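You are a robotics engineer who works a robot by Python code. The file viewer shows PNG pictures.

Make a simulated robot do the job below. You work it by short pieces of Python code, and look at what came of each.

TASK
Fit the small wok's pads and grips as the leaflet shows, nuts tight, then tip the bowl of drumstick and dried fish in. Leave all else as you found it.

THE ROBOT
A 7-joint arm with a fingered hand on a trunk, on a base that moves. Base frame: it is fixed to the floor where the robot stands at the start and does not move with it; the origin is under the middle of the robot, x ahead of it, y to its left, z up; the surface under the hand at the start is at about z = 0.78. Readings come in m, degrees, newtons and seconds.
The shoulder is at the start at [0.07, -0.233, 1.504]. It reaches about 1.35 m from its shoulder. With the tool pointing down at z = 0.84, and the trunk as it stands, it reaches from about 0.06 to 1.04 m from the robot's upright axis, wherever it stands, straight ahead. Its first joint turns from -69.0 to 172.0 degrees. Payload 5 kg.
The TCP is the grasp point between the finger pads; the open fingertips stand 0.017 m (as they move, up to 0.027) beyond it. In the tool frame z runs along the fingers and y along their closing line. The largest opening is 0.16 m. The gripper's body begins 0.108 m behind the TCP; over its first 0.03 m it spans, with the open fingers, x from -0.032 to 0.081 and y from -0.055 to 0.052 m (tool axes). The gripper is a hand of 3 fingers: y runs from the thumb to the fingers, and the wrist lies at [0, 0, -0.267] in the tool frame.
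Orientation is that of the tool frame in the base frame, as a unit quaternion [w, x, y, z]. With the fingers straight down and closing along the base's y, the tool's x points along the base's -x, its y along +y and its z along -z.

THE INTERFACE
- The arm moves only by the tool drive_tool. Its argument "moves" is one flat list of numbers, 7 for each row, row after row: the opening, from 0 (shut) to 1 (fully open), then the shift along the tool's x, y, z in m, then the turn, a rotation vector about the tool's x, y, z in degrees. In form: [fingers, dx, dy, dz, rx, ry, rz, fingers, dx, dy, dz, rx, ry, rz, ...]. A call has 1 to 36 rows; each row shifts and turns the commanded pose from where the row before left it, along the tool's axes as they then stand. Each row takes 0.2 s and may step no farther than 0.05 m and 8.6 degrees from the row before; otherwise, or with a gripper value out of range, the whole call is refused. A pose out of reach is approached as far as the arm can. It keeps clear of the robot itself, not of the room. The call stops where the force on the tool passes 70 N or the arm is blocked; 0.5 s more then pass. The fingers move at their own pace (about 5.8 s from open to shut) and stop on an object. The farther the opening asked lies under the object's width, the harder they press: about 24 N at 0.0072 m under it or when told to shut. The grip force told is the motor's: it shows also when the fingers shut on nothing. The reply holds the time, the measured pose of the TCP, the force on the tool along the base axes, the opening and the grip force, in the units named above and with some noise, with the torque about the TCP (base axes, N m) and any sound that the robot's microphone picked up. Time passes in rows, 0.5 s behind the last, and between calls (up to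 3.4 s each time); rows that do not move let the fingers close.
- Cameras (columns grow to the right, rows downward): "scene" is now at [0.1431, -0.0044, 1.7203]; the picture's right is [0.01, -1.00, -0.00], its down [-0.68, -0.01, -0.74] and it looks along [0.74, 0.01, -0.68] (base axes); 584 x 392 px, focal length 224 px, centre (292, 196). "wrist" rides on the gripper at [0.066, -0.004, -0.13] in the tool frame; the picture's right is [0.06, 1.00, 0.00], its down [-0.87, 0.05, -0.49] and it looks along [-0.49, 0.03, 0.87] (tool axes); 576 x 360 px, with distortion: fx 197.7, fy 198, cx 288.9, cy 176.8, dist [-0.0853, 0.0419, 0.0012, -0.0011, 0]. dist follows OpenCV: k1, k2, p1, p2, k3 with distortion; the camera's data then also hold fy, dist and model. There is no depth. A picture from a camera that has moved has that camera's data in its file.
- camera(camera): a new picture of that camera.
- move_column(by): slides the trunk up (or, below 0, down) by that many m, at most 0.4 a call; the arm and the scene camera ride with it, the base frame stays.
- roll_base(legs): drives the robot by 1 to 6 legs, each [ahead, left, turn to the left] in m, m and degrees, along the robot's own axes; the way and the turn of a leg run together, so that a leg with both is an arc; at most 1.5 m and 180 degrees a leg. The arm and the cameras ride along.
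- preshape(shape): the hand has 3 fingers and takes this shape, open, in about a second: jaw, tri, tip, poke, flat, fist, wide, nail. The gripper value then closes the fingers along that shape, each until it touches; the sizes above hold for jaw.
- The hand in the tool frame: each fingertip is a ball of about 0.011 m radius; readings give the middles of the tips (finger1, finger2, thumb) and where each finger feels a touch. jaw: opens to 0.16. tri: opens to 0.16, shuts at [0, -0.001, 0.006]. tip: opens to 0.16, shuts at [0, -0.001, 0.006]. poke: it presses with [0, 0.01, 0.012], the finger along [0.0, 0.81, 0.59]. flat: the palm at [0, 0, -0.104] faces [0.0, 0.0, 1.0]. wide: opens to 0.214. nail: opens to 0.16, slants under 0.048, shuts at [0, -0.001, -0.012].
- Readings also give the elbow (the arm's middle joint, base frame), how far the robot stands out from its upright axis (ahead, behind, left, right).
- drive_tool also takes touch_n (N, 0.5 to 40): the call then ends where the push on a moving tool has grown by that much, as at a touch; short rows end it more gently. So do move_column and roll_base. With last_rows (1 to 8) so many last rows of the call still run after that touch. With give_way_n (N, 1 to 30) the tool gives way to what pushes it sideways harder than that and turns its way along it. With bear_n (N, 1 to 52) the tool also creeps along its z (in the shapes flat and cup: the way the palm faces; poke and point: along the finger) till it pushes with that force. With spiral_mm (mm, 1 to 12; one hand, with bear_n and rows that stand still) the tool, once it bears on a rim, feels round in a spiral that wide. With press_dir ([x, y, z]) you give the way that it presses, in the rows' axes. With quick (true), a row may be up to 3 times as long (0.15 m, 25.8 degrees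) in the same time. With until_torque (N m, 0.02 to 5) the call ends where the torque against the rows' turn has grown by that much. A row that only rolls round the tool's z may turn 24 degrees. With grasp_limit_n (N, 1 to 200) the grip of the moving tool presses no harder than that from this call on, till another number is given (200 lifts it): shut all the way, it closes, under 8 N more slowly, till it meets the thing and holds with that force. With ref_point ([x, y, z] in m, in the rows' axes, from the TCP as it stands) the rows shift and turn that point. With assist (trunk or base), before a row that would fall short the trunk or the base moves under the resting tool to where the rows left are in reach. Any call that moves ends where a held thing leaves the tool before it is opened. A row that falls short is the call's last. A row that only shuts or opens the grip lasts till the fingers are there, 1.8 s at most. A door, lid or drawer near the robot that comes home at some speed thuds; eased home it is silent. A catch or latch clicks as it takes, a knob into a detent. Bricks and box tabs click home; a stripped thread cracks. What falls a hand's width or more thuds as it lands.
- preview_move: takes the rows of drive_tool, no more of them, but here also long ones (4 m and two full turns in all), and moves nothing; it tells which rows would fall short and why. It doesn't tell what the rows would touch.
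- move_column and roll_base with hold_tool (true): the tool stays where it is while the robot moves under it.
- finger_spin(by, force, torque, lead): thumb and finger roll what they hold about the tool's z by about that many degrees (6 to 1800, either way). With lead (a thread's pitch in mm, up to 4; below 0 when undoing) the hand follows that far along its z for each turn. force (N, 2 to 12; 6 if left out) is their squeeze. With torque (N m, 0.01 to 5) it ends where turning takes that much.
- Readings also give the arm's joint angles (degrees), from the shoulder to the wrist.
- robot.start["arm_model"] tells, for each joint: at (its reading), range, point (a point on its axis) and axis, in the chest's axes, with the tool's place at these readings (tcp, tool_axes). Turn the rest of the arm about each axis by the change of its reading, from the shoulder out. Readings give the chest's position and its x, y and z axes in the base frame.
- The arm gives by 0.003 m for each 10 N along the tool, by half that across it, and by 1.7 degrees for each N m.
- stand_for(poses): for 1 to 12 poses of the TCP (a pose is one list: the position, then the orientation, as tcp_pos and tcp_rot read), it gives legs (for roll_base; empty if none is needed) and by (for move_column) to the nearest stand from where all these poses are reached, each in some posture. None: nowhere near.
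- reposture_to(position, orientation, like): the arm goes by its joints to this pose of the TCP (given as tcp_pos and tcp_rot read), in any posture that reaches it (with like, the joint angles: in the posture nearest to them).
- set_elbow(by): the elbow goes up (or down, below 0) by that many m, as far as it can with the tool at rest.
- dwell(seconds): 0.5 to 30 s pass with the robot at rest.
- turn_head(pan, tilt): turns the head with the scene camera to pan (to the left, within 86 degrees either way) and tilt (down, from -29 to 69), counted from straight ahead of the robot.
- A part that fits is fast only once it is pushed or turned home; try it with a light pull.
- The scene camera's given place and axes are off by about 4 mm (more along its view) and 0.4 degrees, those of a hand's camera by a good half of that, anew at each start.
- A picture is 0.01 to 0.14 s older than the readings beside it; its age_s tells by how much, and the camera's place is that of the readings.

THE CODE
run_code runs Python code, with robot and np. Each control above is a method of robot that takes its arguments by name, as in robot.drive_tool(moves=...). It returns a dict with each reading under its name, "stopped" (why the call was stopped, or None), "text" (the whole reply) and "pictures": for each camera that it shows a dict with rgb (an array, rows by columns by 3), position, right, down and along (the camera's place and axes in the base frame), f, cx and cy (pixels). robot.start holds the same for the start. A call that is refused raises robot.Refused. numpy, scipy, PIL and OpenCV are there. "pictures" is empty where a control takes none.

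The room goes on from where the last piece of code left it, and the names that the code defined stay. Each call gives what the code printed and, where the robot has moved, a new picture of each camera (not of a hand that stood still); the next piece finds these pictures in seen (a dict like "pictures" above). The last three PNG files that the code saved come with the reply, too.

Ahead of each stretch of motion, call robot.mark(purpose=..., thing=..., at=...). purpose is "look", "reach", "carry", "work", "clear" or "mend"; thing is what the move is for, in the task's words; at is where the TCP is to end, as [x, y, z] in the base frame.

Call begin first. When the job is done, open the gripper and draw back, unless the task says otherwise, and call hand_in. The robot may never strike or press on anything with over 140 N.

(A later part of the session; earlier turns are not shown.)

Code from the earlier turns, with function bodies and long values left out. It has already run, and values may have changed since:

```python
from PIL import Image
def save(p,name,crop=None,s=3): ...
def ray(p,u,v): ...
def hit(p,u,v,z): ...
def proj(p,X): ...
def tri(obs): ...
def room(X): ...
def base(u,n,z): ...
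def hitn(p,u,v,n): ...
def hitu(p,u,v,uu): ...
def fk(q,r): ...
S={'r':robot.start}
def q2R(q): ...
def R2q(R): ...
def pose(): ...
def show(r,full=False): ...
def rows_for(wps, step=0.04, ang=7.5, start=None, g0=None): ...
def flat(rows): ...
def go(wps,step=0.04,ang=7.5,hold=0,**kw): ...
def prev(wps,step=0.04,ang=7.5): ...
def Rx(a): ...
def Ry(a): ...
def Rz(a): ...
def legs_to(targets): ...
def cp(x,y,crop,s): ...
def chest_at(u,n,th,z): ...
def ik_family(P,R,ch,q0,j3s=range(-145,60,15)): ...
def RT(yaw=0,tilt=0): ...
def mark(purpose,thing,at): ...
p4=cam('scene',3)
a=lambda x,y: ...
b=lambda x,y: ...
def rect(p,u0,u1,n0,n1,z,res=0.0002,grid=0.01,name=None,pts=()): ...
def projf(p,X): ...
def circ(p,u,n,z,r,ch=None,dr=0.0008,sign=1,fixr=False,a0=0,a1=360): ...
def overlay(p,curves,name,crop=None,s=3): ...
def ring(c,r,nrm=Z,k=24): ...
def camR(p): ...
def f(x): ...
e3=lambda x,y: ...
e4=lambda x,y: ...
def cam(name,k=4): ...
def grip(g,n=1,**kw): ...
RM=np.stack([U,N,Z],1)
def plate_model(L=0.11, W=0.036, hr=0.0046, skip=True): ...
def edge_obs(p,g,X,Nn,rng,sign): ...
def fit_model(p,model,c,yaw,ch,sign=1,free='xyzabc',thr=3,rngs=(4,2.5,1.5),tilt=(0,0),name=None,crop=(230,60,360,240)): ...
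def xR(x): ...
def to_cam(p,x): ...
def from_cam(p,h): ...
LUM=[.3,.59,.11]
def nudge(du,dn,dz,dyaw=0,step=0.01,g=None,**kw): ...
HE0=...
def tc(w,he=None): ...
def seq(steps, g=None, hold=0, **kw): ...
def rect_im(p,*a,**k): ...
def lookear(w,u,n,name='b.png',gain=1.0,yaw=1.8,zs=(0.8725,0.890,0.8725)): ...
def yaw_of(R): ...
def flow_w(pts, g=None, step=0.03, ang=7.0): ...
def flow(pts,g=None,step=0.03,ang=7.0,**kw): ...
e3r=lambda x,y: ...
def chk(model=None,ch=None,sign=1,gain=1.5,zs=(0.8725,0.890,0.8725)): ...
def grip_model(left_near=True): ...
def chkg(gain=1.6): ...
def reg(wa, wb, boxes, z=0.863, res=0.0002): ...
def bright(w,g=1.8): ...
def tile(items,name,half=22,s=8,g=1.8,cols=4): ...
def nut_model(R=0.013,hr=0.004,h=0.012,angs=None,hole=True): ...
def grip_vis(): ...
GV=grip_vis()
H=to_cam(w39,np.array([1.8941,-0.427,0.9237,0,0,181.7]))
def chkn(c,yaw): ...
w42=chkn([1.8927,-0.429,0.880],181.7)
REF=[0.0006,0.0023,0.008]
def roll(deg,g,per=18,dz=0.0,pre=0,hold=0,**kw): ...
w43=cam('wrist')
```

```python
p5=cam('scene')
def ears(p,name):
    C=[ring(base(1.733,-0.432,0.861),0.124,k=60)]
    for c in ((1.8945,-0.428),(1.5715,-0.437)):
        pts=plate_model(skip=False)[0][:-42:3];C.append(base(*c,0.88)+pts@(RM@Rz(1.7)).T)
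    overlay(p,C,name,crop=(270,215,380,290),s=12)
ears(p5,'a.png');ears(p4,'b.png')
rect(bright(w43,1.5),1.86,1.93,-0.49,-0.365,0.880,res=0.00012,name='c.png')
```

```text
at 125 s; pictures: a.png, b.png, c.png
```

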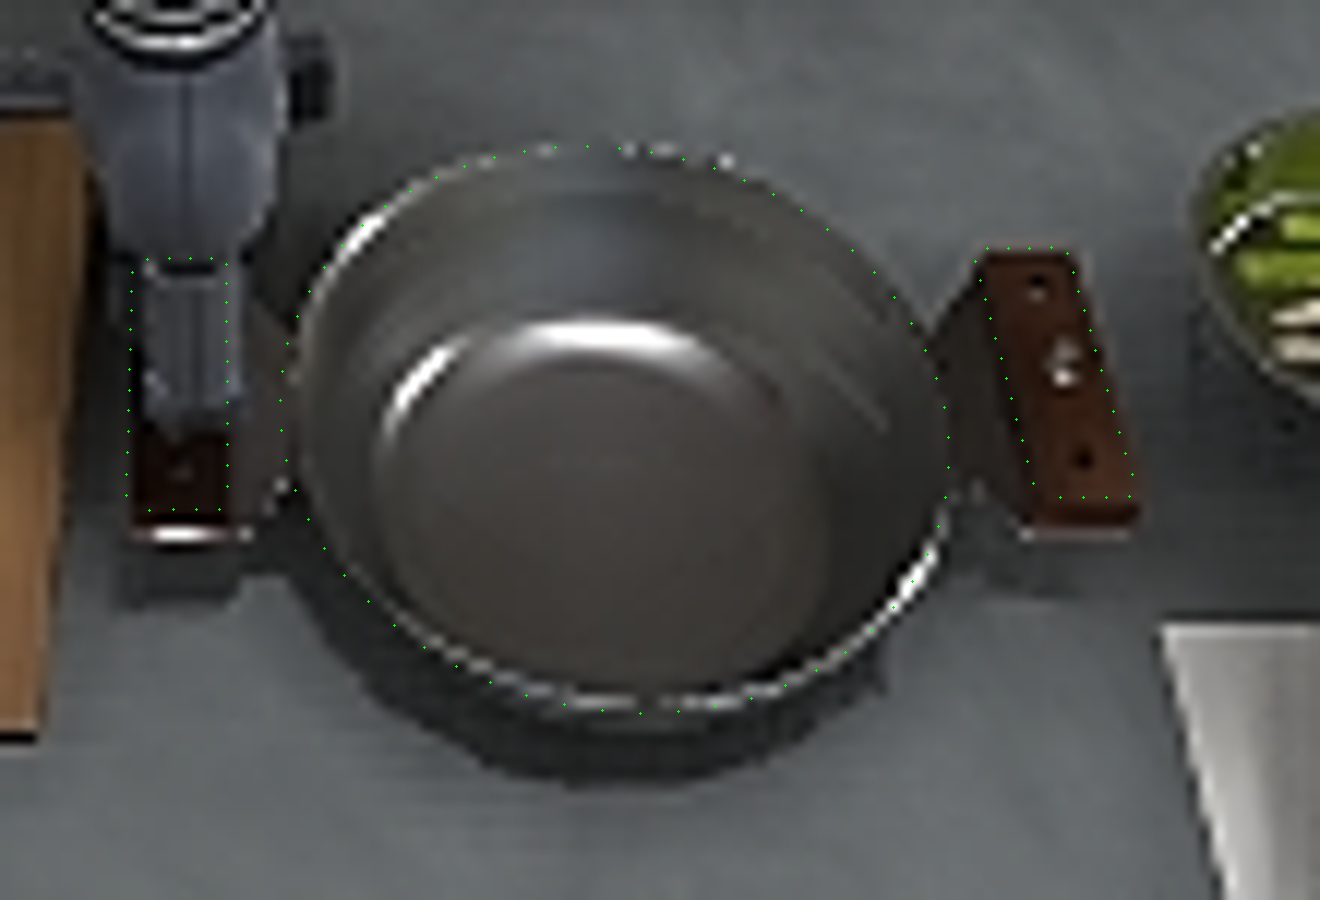

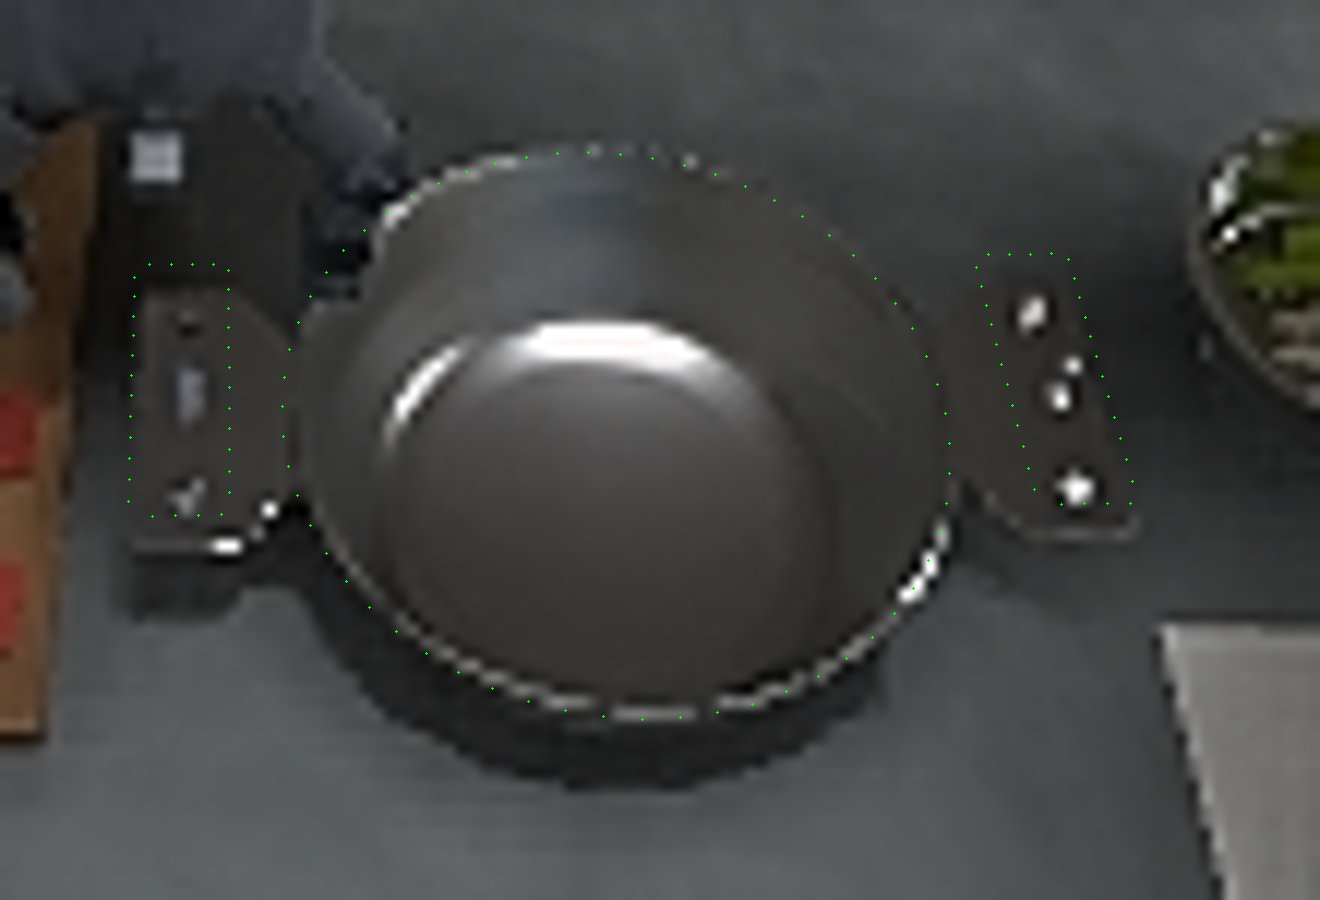

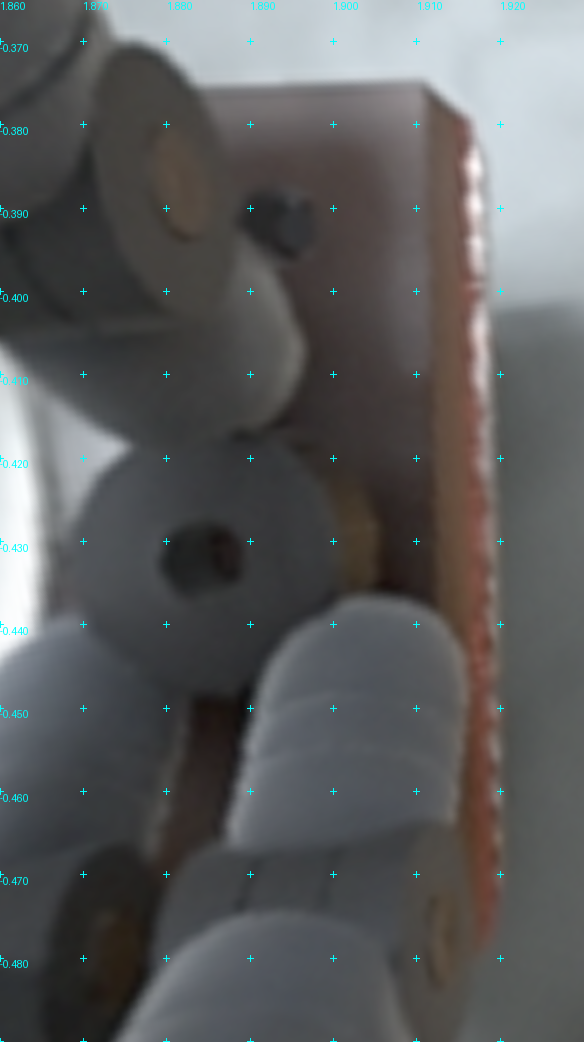

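```python
r=roll(-265,0.16,per=23,dz=-0.001,pre=1)
w44=chkn([1.8925,-0.430,0.880],181.3)
```

```text
t: 129.3 | tcp_pos: [1.9264, 0.2631, 0.9001] | tcp_rot: [0.002, 0.832, -0.555, 0.0] | force: [0.4, 0.5, -0.7] | wrist_torque: [0.03, 0.0, 0.0] | width: 0.024 | gripper_force: 0.1 | shape: tip | joint angles: [94.1, 8.6, -126.9, 93.0, -53.7, 1.8, -98.3] | joints allow a turn about the tool's z of: [280.0, -80.0] | robot x, y, heading: [1.6293, 0.9255, -69.8]
room tcp [ 1.8965 -0.4282  0.9001] elbow [ 1.5665 -0.3319  1.5168] stopped None
nut pred [   1.892    -0.4279    0.901    -0.328     0.4303 -177.7304]
nut seen (array([ 1.8917, -0.4273,  0.901 ]), np.float64(0.014219361672007935), np.float64(5.752199336397754)) (array([ 1.8917, -0.4282,  0.901 ]), np.float64(0.004330343399288076), np.float64(8.779698635891599))
grip (array([  1.892 ,  -0.4294,   0.8821,   0.    ,   0.    , 181.2301]), 53, 0.11)
grip (array([  1.8921,  -0.4289,   0.88  ,   0.    ,   0.    , 181.1771]), 52, 0.24)
at 129 s; pictures: scene, wrist, a.png, c.png
```

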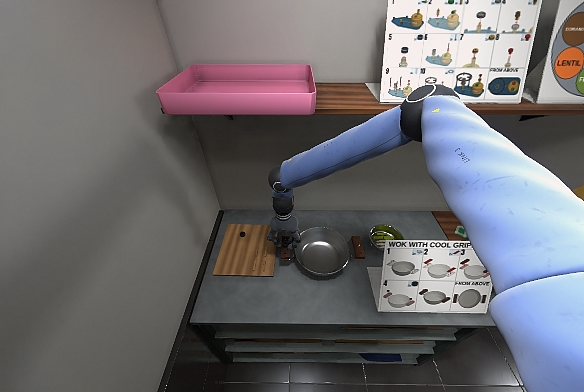

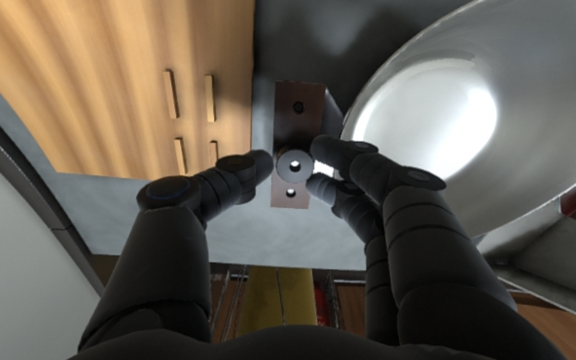

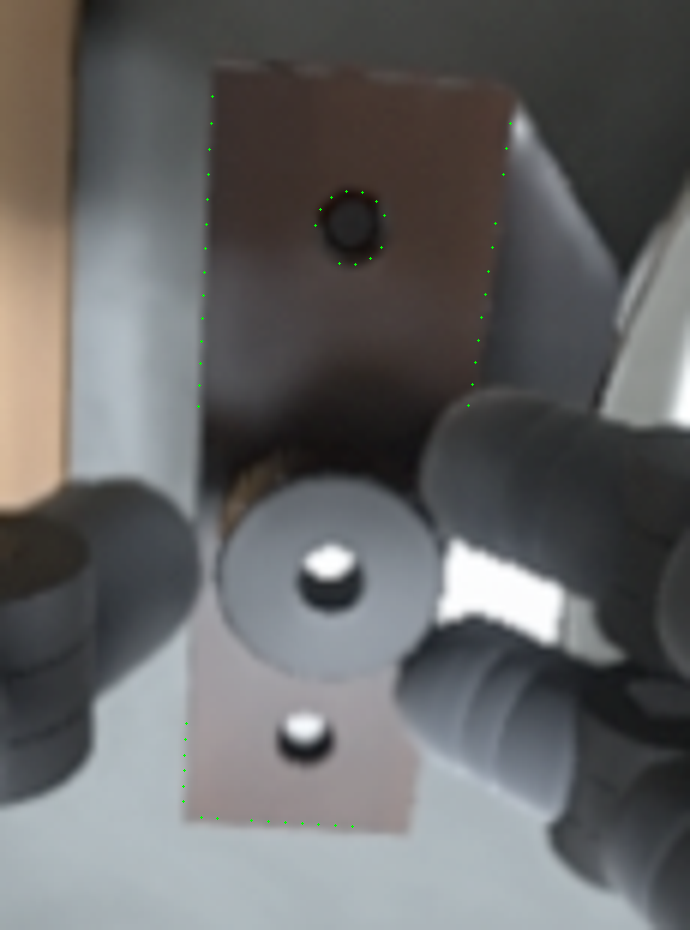

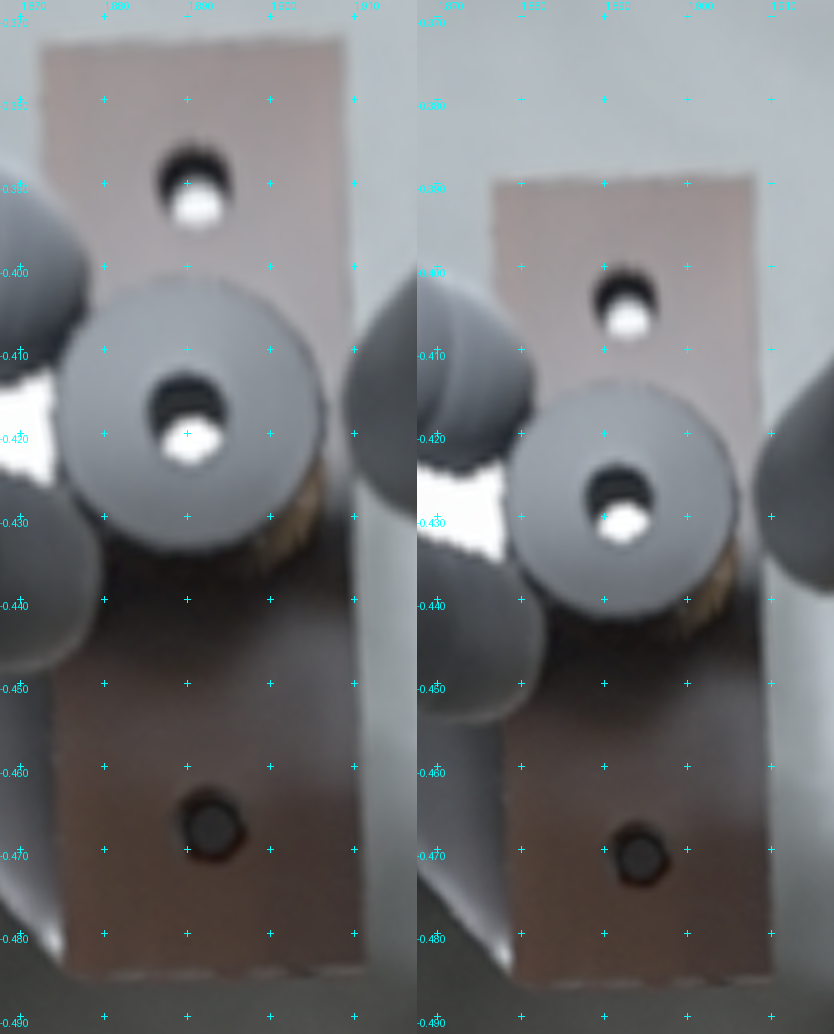

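```python
def nut_state(w,c,yaw,off=(0.0002,0.0004),name='a.png'):
    f=fit_model(bright(w,1.4),GV,c,yaw,LUM,sign=0,free='xyc',thr=1.5,rngs=(4,2,1.2))[0]
    f=fit_model(bright(w,1.4),GV,f[:3],f[5],LUM,sign=0,free='xyzc',thr=1.5,rngs=(2,1.2),name=name,crop=(240,70,355,225));g=f[0]
    x=from_cam(w,H);cc,rr,_=circ(w,*x[:3],0.0138,sign=0)
    o=room(w['position']);t=(g[1]+off[1]-o[1])/(cc[1]-o[1]);X=o+t*(cc-o)
    tool=HE0[0]+HE0[1]@camR(w).T@(base(*X)-w['position'])
    print('grip',f,'\nnut',X,'r',round(rr*t,4),'top over grip mm',round((X[2]-g[2])*1e3,1),'in tool',tool)
    return g,X,tool
def regrip(d,**kw):
    r=robot.drive_tool(moves=flat([[S['g'],*d,0,0,0],[0,0,0,0,0,0,0]]),**kw);S['g']=0.0;return show(r)
g,X,tool=nut_state(w44,[1.892,-0.429,0.881],181.2)
r=regrip([0,0.0003,-0.0015],grasp_limit_n=10)
r=roll(265,0.0,per=15,bear_n=1.5,until_torque=0.2)
w45=cam('wrist');save(bright(w45,1.4),'a.png',crop=(210,80,380,230),s=6)
```

```text
grip (array([  1.892 ,  -0.4294,   0.8821,   0.    ,   0.    , 181.2464]), 53, 0.11) 
nut [ 1.892  -0.429   0.9043] r 0.0139 top over grip mm 22.2 in tool [ 0.0013  0.0044 -0.0018]
t: 130.4 | tcp_pos: [1.9249, 0.2639, 0.9029] | tcp_rot: [0.001, 0.83, -0.557, 0.0] | force: [0.0, 0.0, -0.7] | wrist_torque: [0.01, 0.03, -0.04] | width: 0.0165 | gripper_force: 6.8 | shape: tip | touch: [[0.0099, 0.0131, 0.007], [-0.0093, 0.0126, 0.0062], [-0.0003, -0.0108, 0.0048]] | joint angles: [94.1, 8.7, -126.8, 93.1, -53.9, 1.9, -98.0] | joints allow a turn about the tool's z of: [280.0, -80.0] | robot x, y, heading: [1.6294, 0.9255, -69.8]
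room tcp [ 1.8954 -0.4269  0.9029] elbow [ 1.5662 -0.3324  1.52  ] stopped None
t: 134.7 | tcp_pos: [1.9233, 0.2644, 0.9009] | tcp_rot: [0.002, 0.972, 0.235, 0.0] | force: [-1.7, -0.4, 1.8] | wrist_torque: [-0.01, -0.01, 0.02] | width: 0.0159 | gripper_force: 8.8 | shape: tip | touch: [[0.0108, 0.012, 0.0058], [-0.0111, 0.0107, 0.0071], [-0.0001, -0.011, 0.0051]] | joint angles: [69.2, 16.8, -87.9, 88.6, -85.1, -20.2, 153.8] | joints allow a turn about the tool's z of: [20.0, -350.0] | robot x, y, heading: [1.6294, 0.9255, -69.8]
room tcp [ 1.8941 -0.4259  0.9009] elbow [ 1.4923 -0.2849  1.3043] stopped None
at 135 s; pictures: scene, wrist, a.png
```

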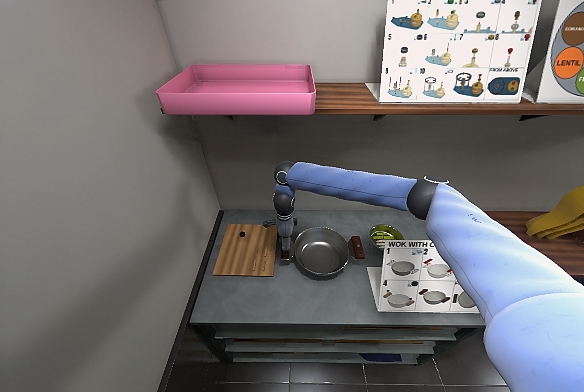

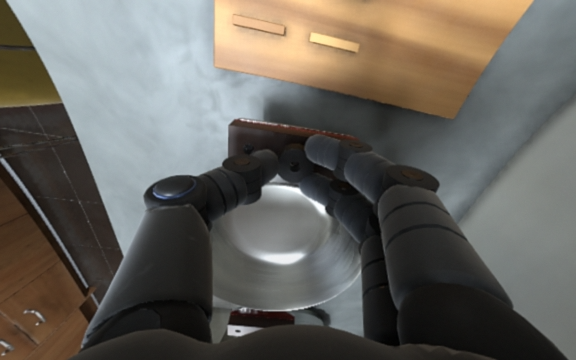

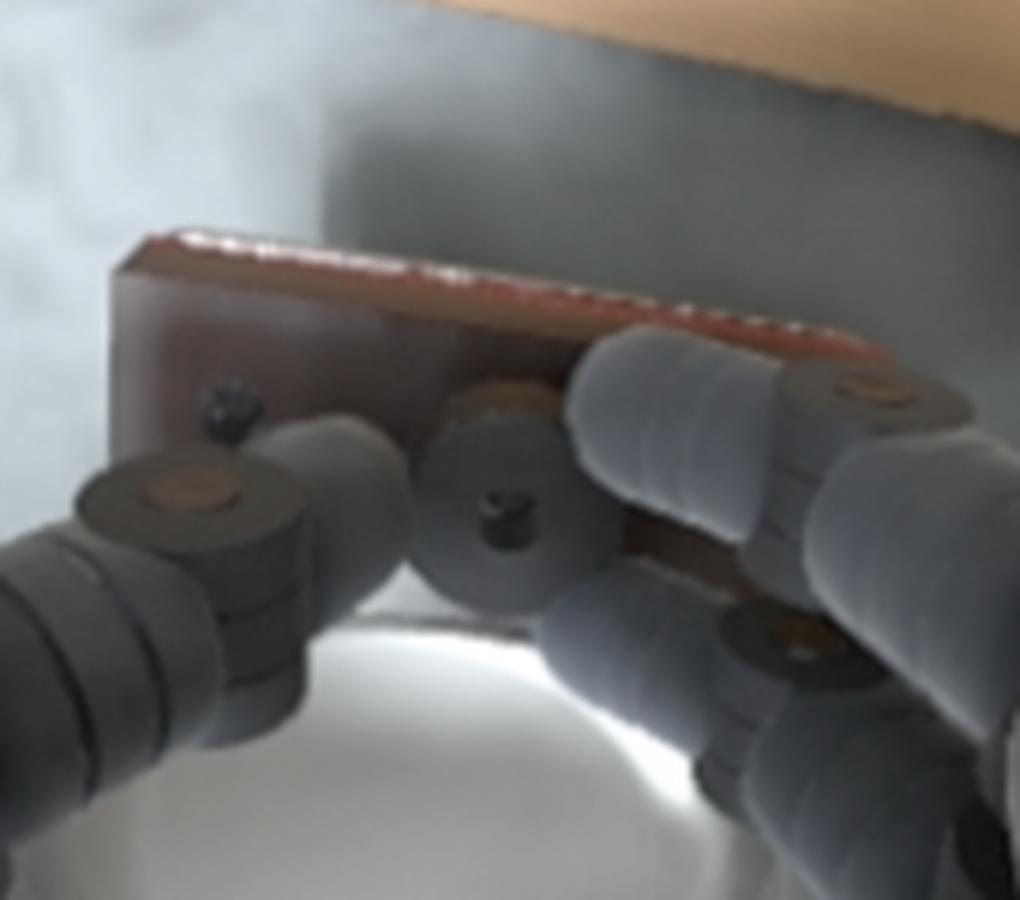

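```python
r=roll(-265,0.16,per=23,dz=-0.001,pre=1)
w46=cam('wrist');g,X,tool=nut_state(w46,g[:3],g[5])
Image.fromarray(np.hstack([np.array(Image.fromarray(bright(w,1.3)['rgb'].astype(np.uint8)).crop((268,138,322,200)).resize((486,558),Image.BICUBIC)) for w in (w42,w44,w46)])).save('b.png')
```

```text
t: 138.4 | tcp_pos: [1.9265, 0.2637, 0.9006] | tcp_rot: [0.002, 0.832, -0.555, -0.001] | force: [0.1, 0.6, 0.2] | wrist_torque: [-0.05, 0.03, 0.0] | width: 0.0241 | gripper_force: 0.0 | shape: tip | joint angles: [91.6, 10.0, -123.0, 92.3, -57.6, -0.1, -100.2] | joints allow a turn about the tool's z of: [280.0, -80.0] | robot x, y, heading: [1.6293, 0.9255, -69.8]
room tcp [ 1.8968 -0.4277  0.9006] elbow [ 1.5538 -0.331   1.4964] stopped None
grip (array([  1.8925,  -0.4295,   0.8801,   0.    ,   0.    , 180.9072]), 53, 0.11) 
nut [ 1.8925 -0.4291  0.9013] r 0.0138 top over grip mm 21.2 in tool [ 0.0009  0.0043 -0.0001]
at 138 s; pictures: scene, wrist, a.png, b.png
```

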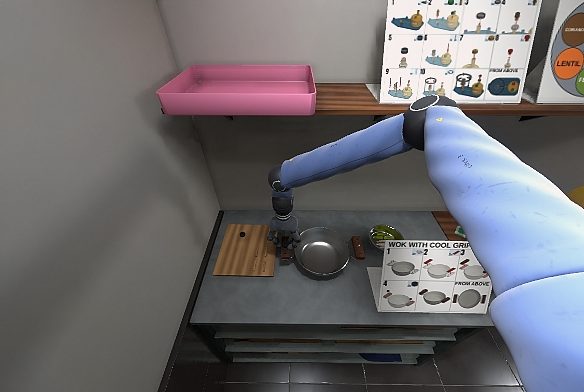

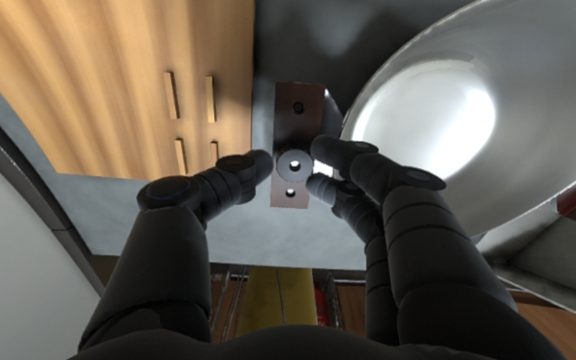

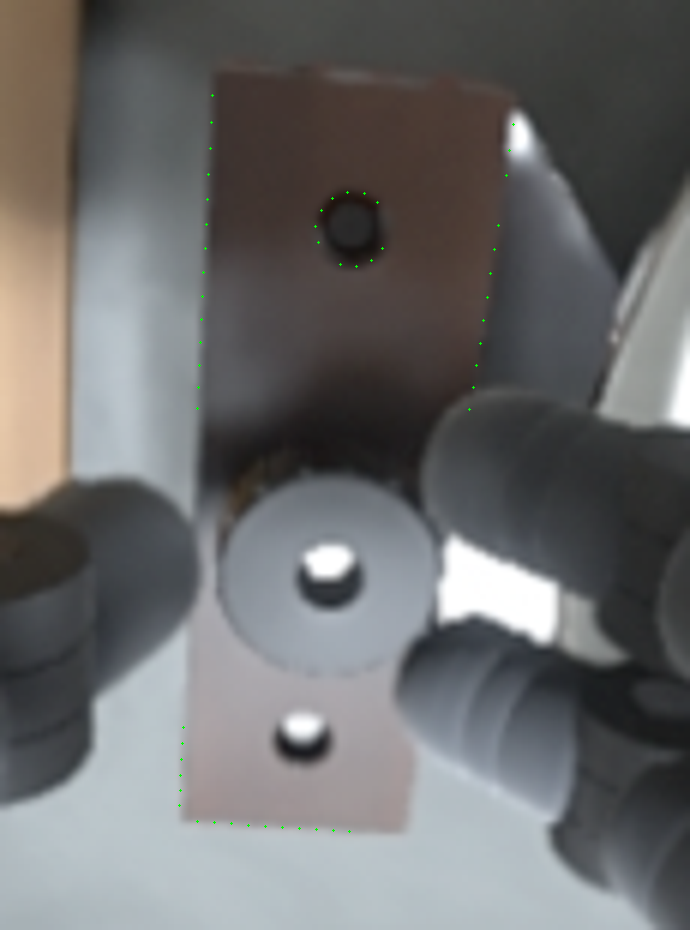

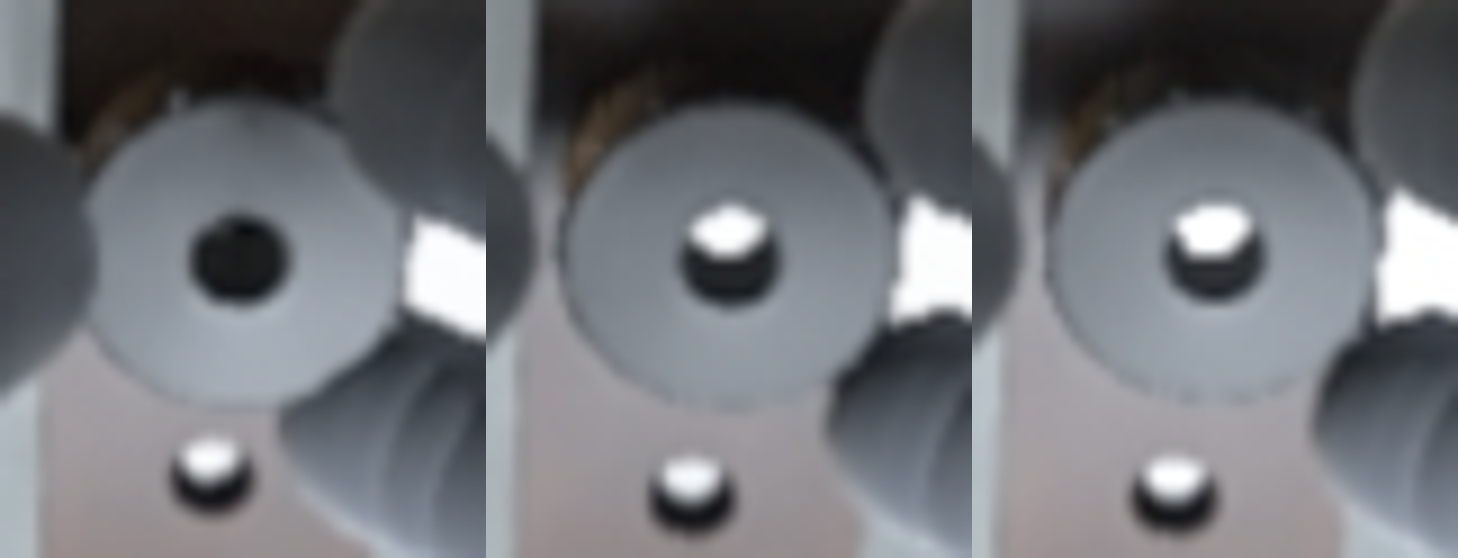

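```python
TGT=np.array([0.0006,0.0043,0.0005])
def strokes(k,deg=265,tq=0.12,off=(0.0002,0.0004)):
    global g,X,tool,wl
    for i in range(k):
        d=tool-TGT
        assert np.abs(d).max()<0.004,d
        regrip(d,grasp_limit_n=10)
        r=roll(deg,0.0,per=16,bear_n=1.5,until_torque=tq)
        if r['stopped']: print('STOP');return r
        roll(-deg,0.16,per=23,dz=-0.001,pre=1)
        wl=cam('wrist');g,X,tool=nut_state(wl,g[:3],g[5],off)
        if X[2]-g[2]<0.0158: print('near seat');return r
r=strokes(3)
```

```text
t: 139.6 | tcp_pos: [1.9268, 0.2637, 0.9009] | tcp_rot: [0.001, 0.83, -0.558, 0.0] | force: [0.2, 0.4, -0.4] | wrist_torque: [0.02, 0.01, 0.02] | width: 0.0186 | gripper_force: 7.0 | shape: tip | touch: [[0.0087, 0.0137, 0.0051], [-0.0075, 0.0141, 0.0061], [0.0013, -0.0109, 0.0053]] | joint angles: [91.6, 10.1, -122.9, 92.3, -57.6, 0.0, -99.9] | joints allow a turn about the tool's z of: [280.0, -80.0] | robot x, y, heading: [1.6294, 0.9255, -69.8]
room tcp [ 1.8971 -0.4278  0.9009] elbow [ 1.5538 -0.331   1.4964] stopped None
t: 143.8 | tcp_pos: [1.9231, 0.2643, 0.901] | tcp_rot: [-0.002, 0.971, 0.238, 0.001] | force: [-1.3, 0.9, 2.0] | wrist_torque: [-0.01, -0.01, 0.03] | width: 0.0189 | gripper_force: 10.0 | shape: tip | touch: [[0.0088, 0.0134, 0.0064], [-0.0069, 0.0142, 0.0046], [0.0017, -0.011, 0.0055]] | joint angles: [69.1, 16.7, -87.9, 88.2, -85.1, -20.0, 153.2] | joints allow a turn about the tool's z of: [20.0, -350.0] | robot x, y, heading: [1.6294, 0.9255, -69.8]
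room tcp [ 1.8939 -0.4259  0.901 ] elbow [ 1.4926 -0.2853  1.3049] stopped None
t: 147.6 | tcp_pos: [1.9261, 0.2632, 0.9021] | tcp_rot: [0.0, 0.832, -0.555, -0.001] | force: [0.3, 0.0, -0.6] | wrist_torque: [-0.03, -0.01, 0.02] | width: 0.0254 | gripper_force: 0.1 | shape: tip | joint angles: [92.0, 10.1, -123.2, 92.5, -57.2, 0.3, -100.1] | joints allow a turn about the tool's z of: [280.0, -80.0] | robot x, y, heading: [1.6293, 0.9255, -69.8]
room tcp [ 1.8963 -0.428   0.9021] elbow [ 1.5515 -0.3296  1.4964] stopped None
grip (array([  1.8943,  -0.4311,   0.8798,   0.    ,   0.    , 180.7217]), 52, 0.1) 
nut [ 1.8943 -0.4307  0.9001] r 0.014 top over grip mm 20.3 in tool [ 0.001   0.0043 -0.0001]
t: 149.0 | tcp_pos: [1.926, 0.2631, 0.9026] | tcp_rot: [0.001, 0.831, -0.557, 0.0] | force: [0.5, 0.4, -0.1] | wrist_torque: [-0.01, 0.02, 0.0] | width: 0.018 | gripper_force: 7.7 | shape: tip | touch: [[0.0089, 0.013, 0.0065], [-0.0095, 0.0121, 0.0063], [0.0017, -0.0107, 0.0053]] | joint angles: [92.0, 10.2, -123.1, 92.5, -57.3, 0.3, -99.9] | joints allow a turn about the tool's z of: [280.0, -80.0] | robot x, y, heading: [1.6294, 0.9255, -69.8]
room tcp [ 1.8962 -0.4281  0.9026] elbow [ 1.5515 -0.3296  1.4964] stopped None
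t: 153.2 | tcp_pos: [1.9229, 0.2626, 0.899] | tcp_rot: [-0.002, 0.972, 0.236, 0.0] | force: [-2.0, -1.1, 2.1] | wrist_torque: [0.02, -0.03, -0.02] | width: 0.0174 | gripper_force: 9.6 | shape: tip | touch: [[0.0107, 0.0133, 0.0063], [-0.0094, 0.0117, 0.0054], [0.0016, -0.0109, 0.0045]] | joint angles: [69.5, 16.7, -88.2, 88.2, -85.1, -19.5, 153.6] | joints allow a turn about the tool's z of: [20.0, -350.0] | robot x, y, heading: [1.6293, 0.9255, -69.8]
room tcp [ 1.8931 -0.4274  0.899 ] elbow [ 1.4935 -0.2887  1.3055] stopped None
t: 157.0 | tcp_pos: [1.9277, 0.2626, 0.8996] | tcp_rot: [0.001, 0.831, -0.556, 0.0] | force: [-0.3, -0.5, 1.5] | wrist_torque: [0.04, 0.03, 0.01] | width: 0.0237 | gripper_force: 0.1 | shape: tip | joint angles: [91.9, 10.1, -123.2, 92.5, -57.2, 0.3, -100.0] | joints allow a turn about the tool's z of: [280.0, -80.0] | robot x, y, heading: [1.6293, 0.9255, -69.8]
room tcp [ 1.8976 -0.4291  0.8996] elbow [ 1.5534 -0.3333  1.497 ] stopped None
grip (array([  1.8943,  -0.4312,   0.8798,   0.    ,   0.    , 180.7408]), 52, 0.14) 
nut [ 1.8939 -0.4308  0.8993] r 0.0139 top over grip mm 19.6 in tool [0.0013 0.0046 0.0007]
t: 158.2 | tcp_pos: [1.9269, 0.2617, 0.8999] | tcp_rot: [0.0, 0.83, -0.558, -0.001] | force: [1.5, 0.4, -0.9] | wrist_torque: [0.0, -0.01, -0.03] | width: 0.0169 | gripper_force: 10.0 | shape: tip | touch: [[0.0096, 0.0127, 0.0067], [-0.0081, 0.0111, 0.0057], [-0.0009, -0.0117, 0.0054]] | joint angles: [91.8, 10.1, -123.1, 92.3, -57.2, 0.4, -99.9] | joints allow a turn about the tool's z of: [280.0, -80.0] | robot x, y, heading: [1.6294, 0.9255, -69.8]
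room tcp [ 1.8965 -0.4297  0.8999] elbow [ 1.55   -0.3298  1.4952] stopped None
t: 162.5 | tcp_pos: [1.9243, 0.263, 0.8991] | tcp_rot: [-0.002, 0.972, 0.233, -0.001] | force: [2.0, 1.7, 2.2] | wrist_torque: [-0.02, -0.03, 0.03] | width: 0.017 | gripper_force: 9.8 | shape: tip | touch: [[0.0114, 0.0118, 0.0059], [-0.0104, 0.0126, 0.0056], [-0.0014, -0.0103, 0.005]] | joint angles: [69.5, 16.5, -88.3, 87.8, -85.1, -19.6, 153.8] | joints allow a turn about the tool's z of: [20.0, -350.0] | robot x, y, heading: [1.6294, 0.9255, -69.8]
room tcp [ 1.8945 -0.4276  0.8991] elbow [ 1.4977 -0.2865  1.3066] stopped None
t: 167.1 | tcp_pos: [1.9274, 0.262, 0.9005] | tcp_rot: [0.001, 0.83, -0.557, -0.001] | force: [0.0, -0.4, 0.2] | wrist_torque: [-0.01, 0.01, 0.05] | width: 0.0256 | gripper_force: 0.0 | shape: tip | joint angles: [94.1, 8.4, -127.1, 92.7, -53.6, 2.1, -98.1] | joints allow a turn about the tool's z of: [280.0, -80.0] | robot x, y, heading: [1.6293, 0.9255, -69.8]
room tcp [ 1.8971 -0.4296  0.9005] elbow [ 1.5704 -0.333   1.5137] stopped None
grip (array([  1.8944,  -0.4302,   0.882 ,   0.    ,   0.    , 180.0936]), 52, 0.12) 
nut [ 1.8941 -0.4298  0.9005] r 0.0139 top over grip mm 18.5 in tool [0.002  0.004  0.0002]
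at 167 s; pictures: scene, wrist, a.png
```

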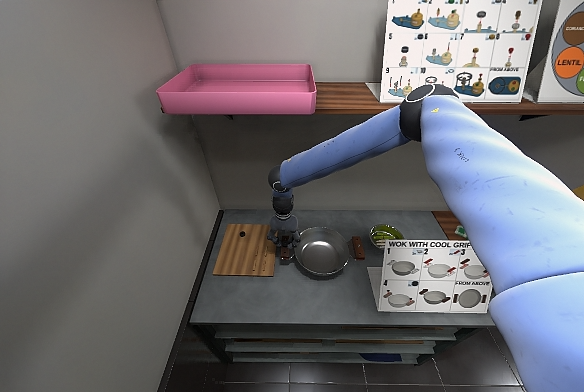

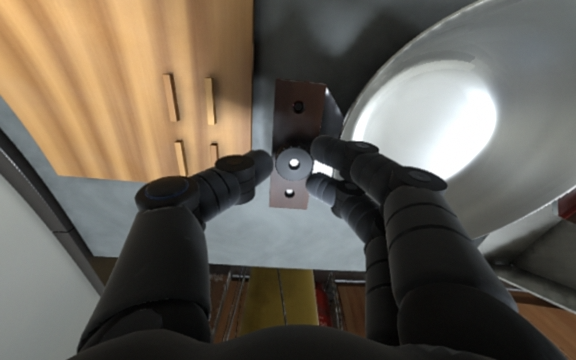

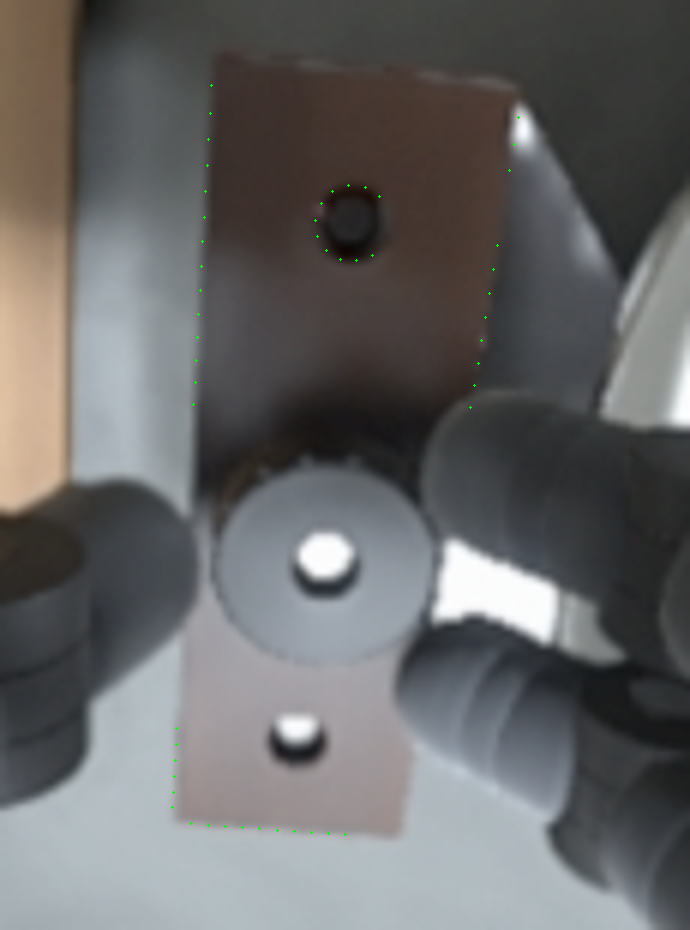

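```python
_show=show
def show(r,full=False):
    S['r']=r
    if full: print(r['text']); return r
    skip=('fingertips','chest','trunk','stands','head','elbow','tcp_','shape','robot x','joints allow')
    print(' | '.join(l for l in r['text'].split('\n') if not l.startswith(skip)),'| room',room(r['tcp_pos']),'yaw %.1f'%yaw_of(q2R(r['tcp_rot'])),'elbow',room(r['elbow']).round(2))
    return r
r=strokes(4)
```

```text
t: 168.2 | force: [0.5, 0.5, 0.8] | wrist_torque: [-0.03, 0.01, -0.02] | width: 0.0192 | gripper_force: 6.8 | touch: [[0.0092, 0.0142, 0.006], [-0.0083, 0.0139, 0.006], [0.001, -0.0115, 0.0044]] | joint angles: [94.0, 8.4, -127.0, 92.4, -53.6, 2.3, -98.1] | room [ 1.8982 -0.4312  0.8992] yaw -178.3 elbow [ 1.57 -0.33  1.51]
t: 172.4 | force: [-0.3, 0.9, 1.3] | wrist_torque: [0.0, 0.0, 0.05] | width: 0.0166 | gripper_force: 10.4 | touch: [[0.0085, 0.0139, 0.0059], [-0.0079, 0.0131, 0.005], [0.0, -0.0113, 0.0053]] | joint angles: [69.1, 16.5, -87.8, 87.7, -85.1, -20.0, 153.3] | room [ 1.8946 -0.4293  0.8985] yaw -83.4 elbow [ 1.5  -0.29  1.3 ]
t: 176.2 | force: [0.8, -0.3, 0.0] | wrist_torque: [0.0, -0.02, 0.0] | width: 0.0247 | gripper_force: 0.2 | joint angles: [92.2, 9.7, -123.7, 91.9, -56.9, 0.9, -99.9] | room [ 1.8968 -0.4301  0.8997] yaw -178.3 elbow [ 1.56 -0.33  1.5 ]
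grip (array([  1.8945,  -0.4328,   0.8802,   0.    ,   0.    , 179.8049]), 54, 0.1) 
nut [ 1.8938 -0.4324  0.898 ] r 0.014 top over grip mm 17.9 in tool [0.0015 0.0044 0.0013]
t: 177.6 | force: [2.8, 1.2, 0.8] | wrist_torque: [0.01, -0.01, 0.02] | width: 0.0172 | gripper_force: 10.1 | touch: [[0.0087, 0.0128, 0.0059], [-0.0098, 0.0122, 0.0065], [0.0013, -0.0107, 0.0051]] | joint angles: [92.0, 9.7, -123.7, 91.7, -56.9, 1.0, -99.8] | room [ 1.8974 -0.4315  0.8991] yaw -178.5 elbow [ 1.56 -0.33  1.49]
t: 180.2 | force: [-1.9, -2.1, 0.6] | wrist_torque: [0.01, -0.01, -0.14] | width: 0.0157 | gripper_force: 10.3 | touch: [[0.0084, 0.012, 0.0057], [-0.0094, 0.0152, 0.0062], [-0.0018, -0.0115, 0.0056]] | joint angles: [78.8, 15.5, -102.6, 88.8, -74.2, -10.5, 17.1] | stopped in row 10: the torque grew by the amount asked; the commanded pose is now the measured one | room [ 1.8926 -0.4348  0.8977] yaw 55.9 elbow [ 1.5  -0.31  1.38]
STOP
at 180 s; pictures: scene, wrist, a.png
```

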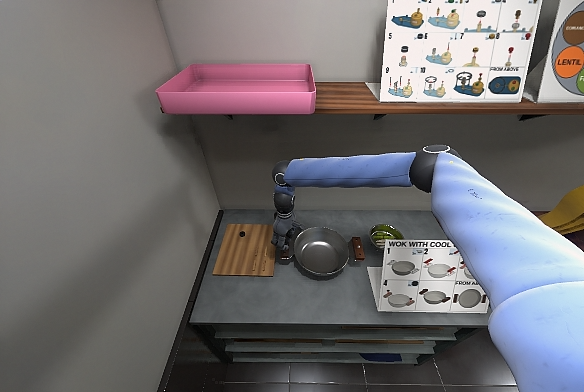

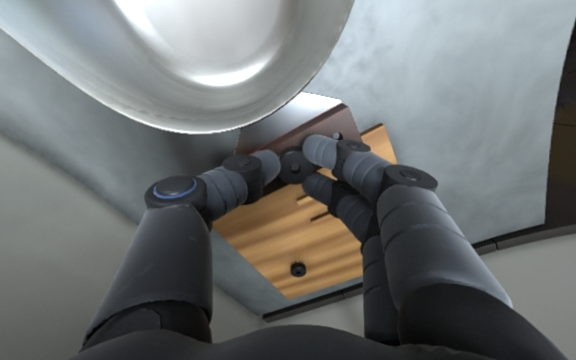

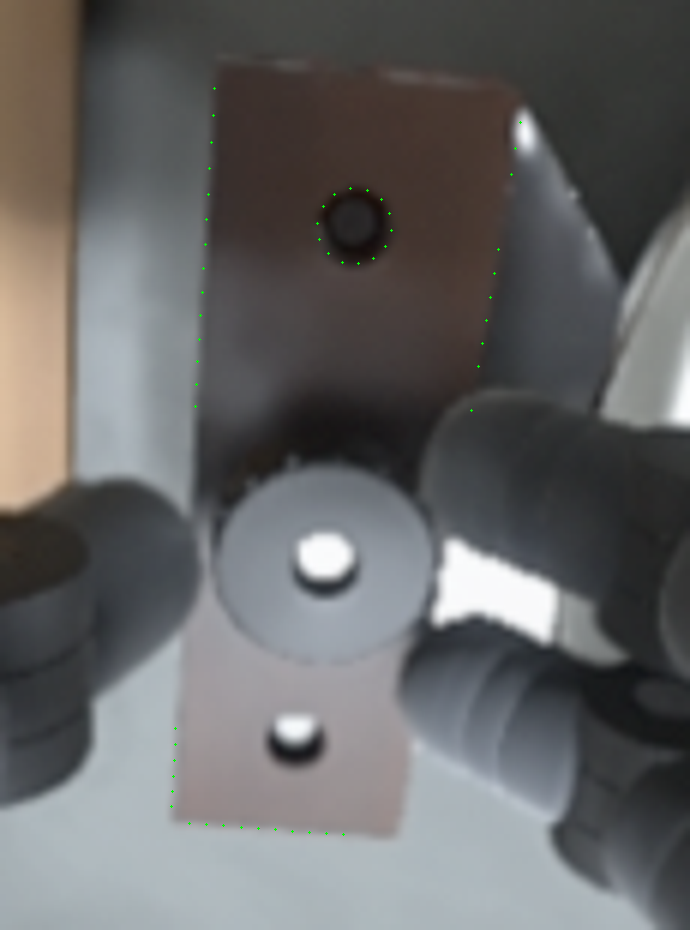

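```python
w47=cam('wrist')
r=roll(45,0.0,per=3,pre=2,hold=3,grasp_limit_n=22,until_torque=0.4)
w48=cam('wrist')
Image.fromarray(np.hstack([np.array(Image.fromarray(bright(w,1.6)['rgb'].astype(np.uint8)).crop((230,85,370,215)).resize((770,715),Image.BICUBIC)) for w in (w47,w48)])).save('b.png')
```

```text
t: 185.2 | force: [-0.5, -0.9, 0.6] | wrist_torque: [-0.02, -0.02, 0.34] | width: 0.0161 | gripper_force: 21.8 | touch: [[0.0072, 0.0121, 0.005], [-0.0106, 0.0134, 0.006], [-0.0004, -0.0097, 0.0054]] | joint angles: [80.2, 15.5, -104.9, 89.5, -72.0, -9.4, 52.4] | stopped in row 15: the torque grew by the amount asked; the commanded pose is now the measured one | room [ 1.8919 -0.4335  0.8976] yaw 21.2 elbow [ 1.51 -0.31  1.4 ]
at 185 s; pictures: scene, wrist, b.png
```

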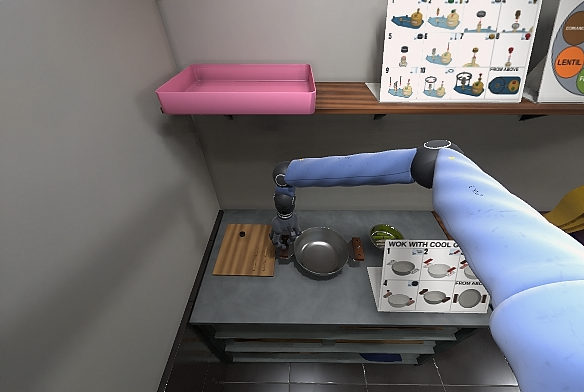

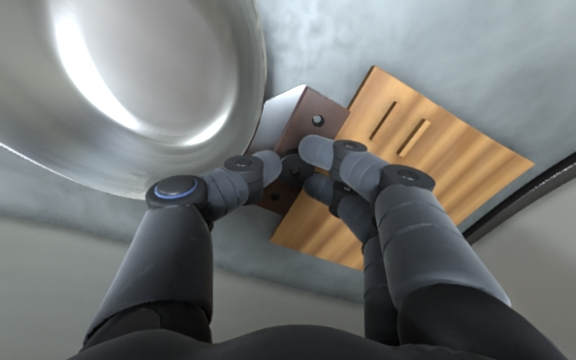

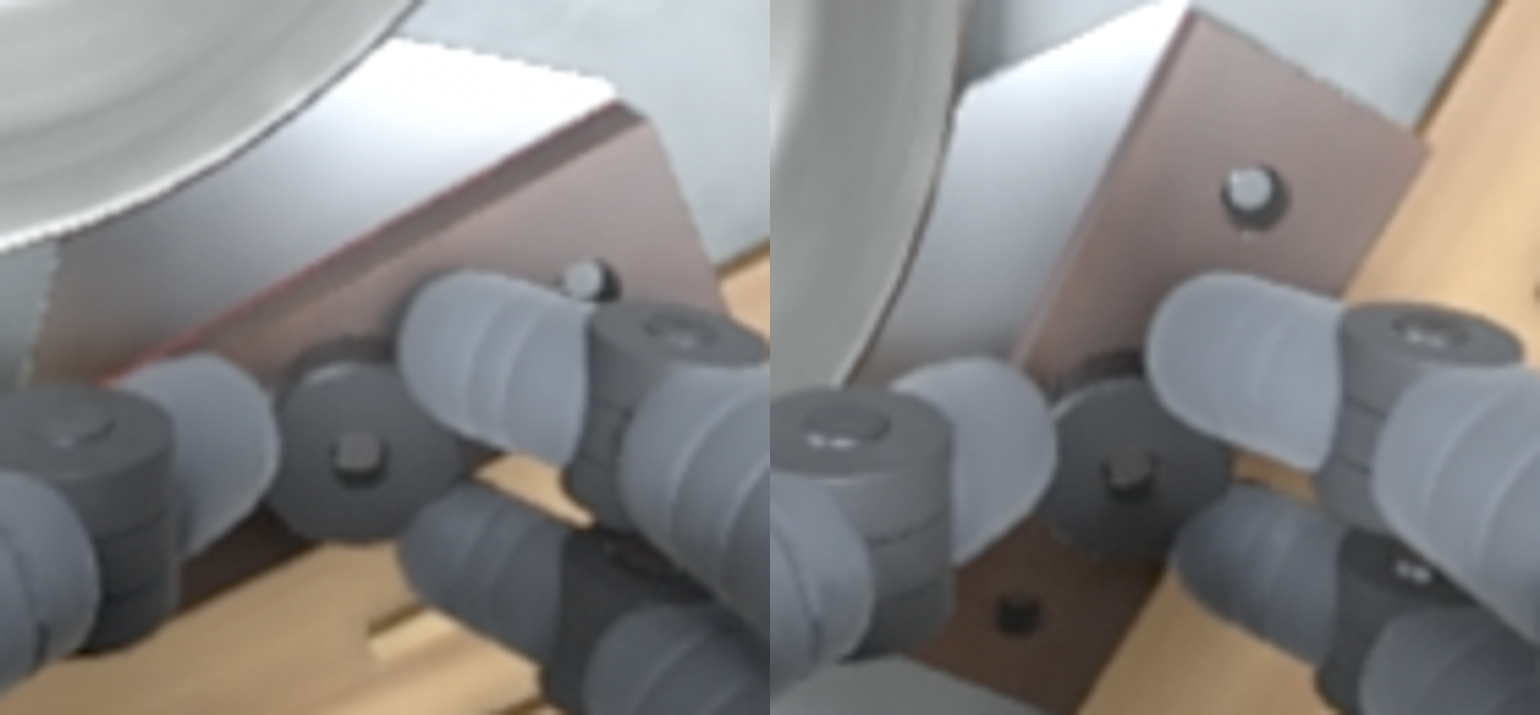

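```python
def wokfit(w,c,yaw):
    pts,nr=plate_model(hr=0.0045,skip=False);hole=np.arange(len(pts))>=len(pts)-42
    m=(hole&(np.abs(pts[:,1])>0.03))|(~hole&(pts[:,1]>0.01)&(pts[:,0]<-0.0179))|(~hole&(pts[:,1]<-0.04))
    return fit_model(bright(w,1.4),(pts[m],nr[m]),c,yaw,LUM,sign=0,free='xyc',thr=1.5,rngs=(5,3,2,1.2),name='a.png',crop=(230,70,370,225))
print(wokfit(w48,[1.896,-0.432,0.880],-0.5))
r=roll(12,0.0,per=2,hold=3,until_torque=0.25)
w49=cam('wrist');print(wokfit(w49,[1.896,-0.432,0.880],-1.5))
```

```text
(array([ 1.8965, -0.4356,  0.88  ,  0.    ,  0.    , -0.6901]), 48, 0.28)
t: 188.0 | force: [-0.5, -1.5, 1.2] | mean force: [-0.44, -0.89, 1.04] | wrist_torque: [0.0, -0.01, 0.51] | width: 0.0161 | gripper_force: 22.3 | touch: [[0.0082, 0.0113, 0.0055], [-0.0111, 0.0141, 0.0061], [-0.0007, -0.0103, 0.0048]] | joint angles: [81.6, 15.1, -107.2, 89.7, -70.3, -7.9, 64.5] | room [ 1.8919 -0.4333  0.8976] yaw 9.9 elbow [ 1.51 -0.32  1.41]
(array([ 1.8975, -0.4356,  0.88  ,  0.    ,  0.    , -1.4284]), 58, 0.25)
at 188 s; pictures: scene, wrist, a.png
```

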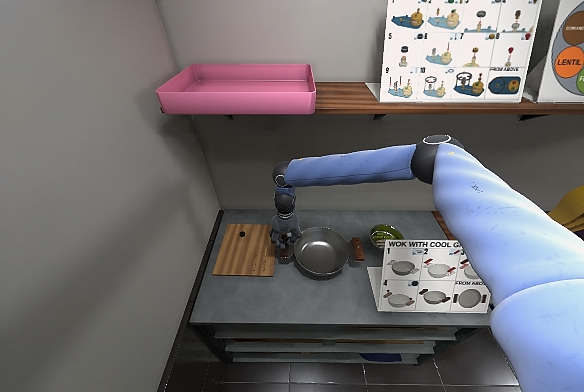

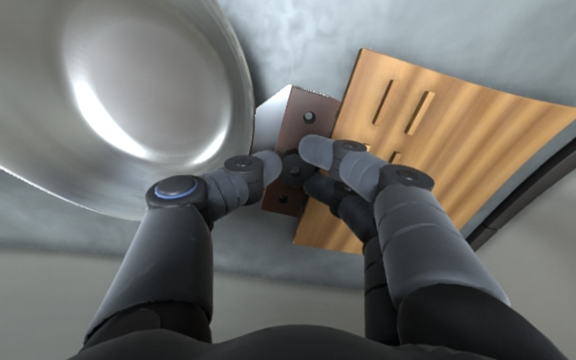

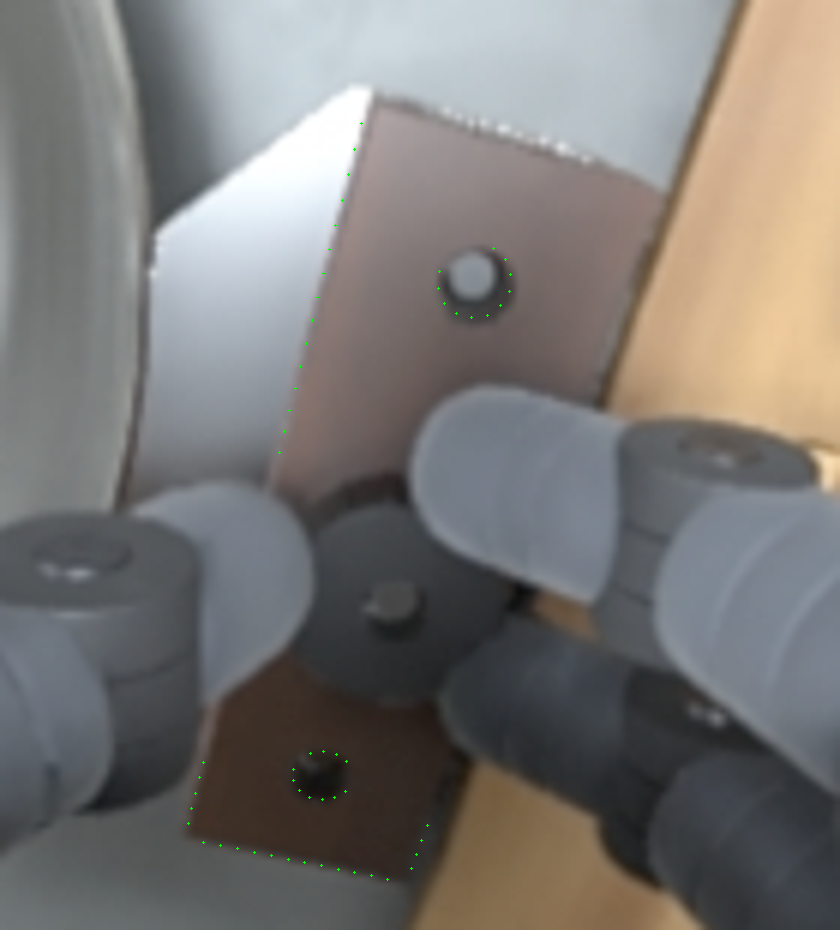

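```python
r=roll(10,0.0,per=2,hold=3,until_torque=0.2)
w50=cam('wrist');print(wokfit(w50,[1.897,-0.435,0.880],-3.5))
```

```text
t: 189.7 | force: [0.6, 1.6, 1.5] | mean force: [1.38, 1.47, 0.84] | wrist_torque: [-0.02, -0.05, 0.2] | width: 0.016 | gripper_force: 21.9 | touch: [[0.0078, 0.0092, 0.0049], [-0.0113, 0.0159, 0.0061], [-0.0041, -0.0097, 0.0039]] | joint angles: [80.5, 15.5, -105.5, 89.9, -71.5, -9.2, 74.7] | room [ 1.8921 -0.4322  0.8967] yaw -0.7 elbow [ 1.5  -0.32  1.4 ]
(array([ 1.8979, -0.4384,  0.88  ,  0.    ,  0.    , -2.6089]), 62, 0.18)
at 190 s; pictures: scene, wrist, a.png
```

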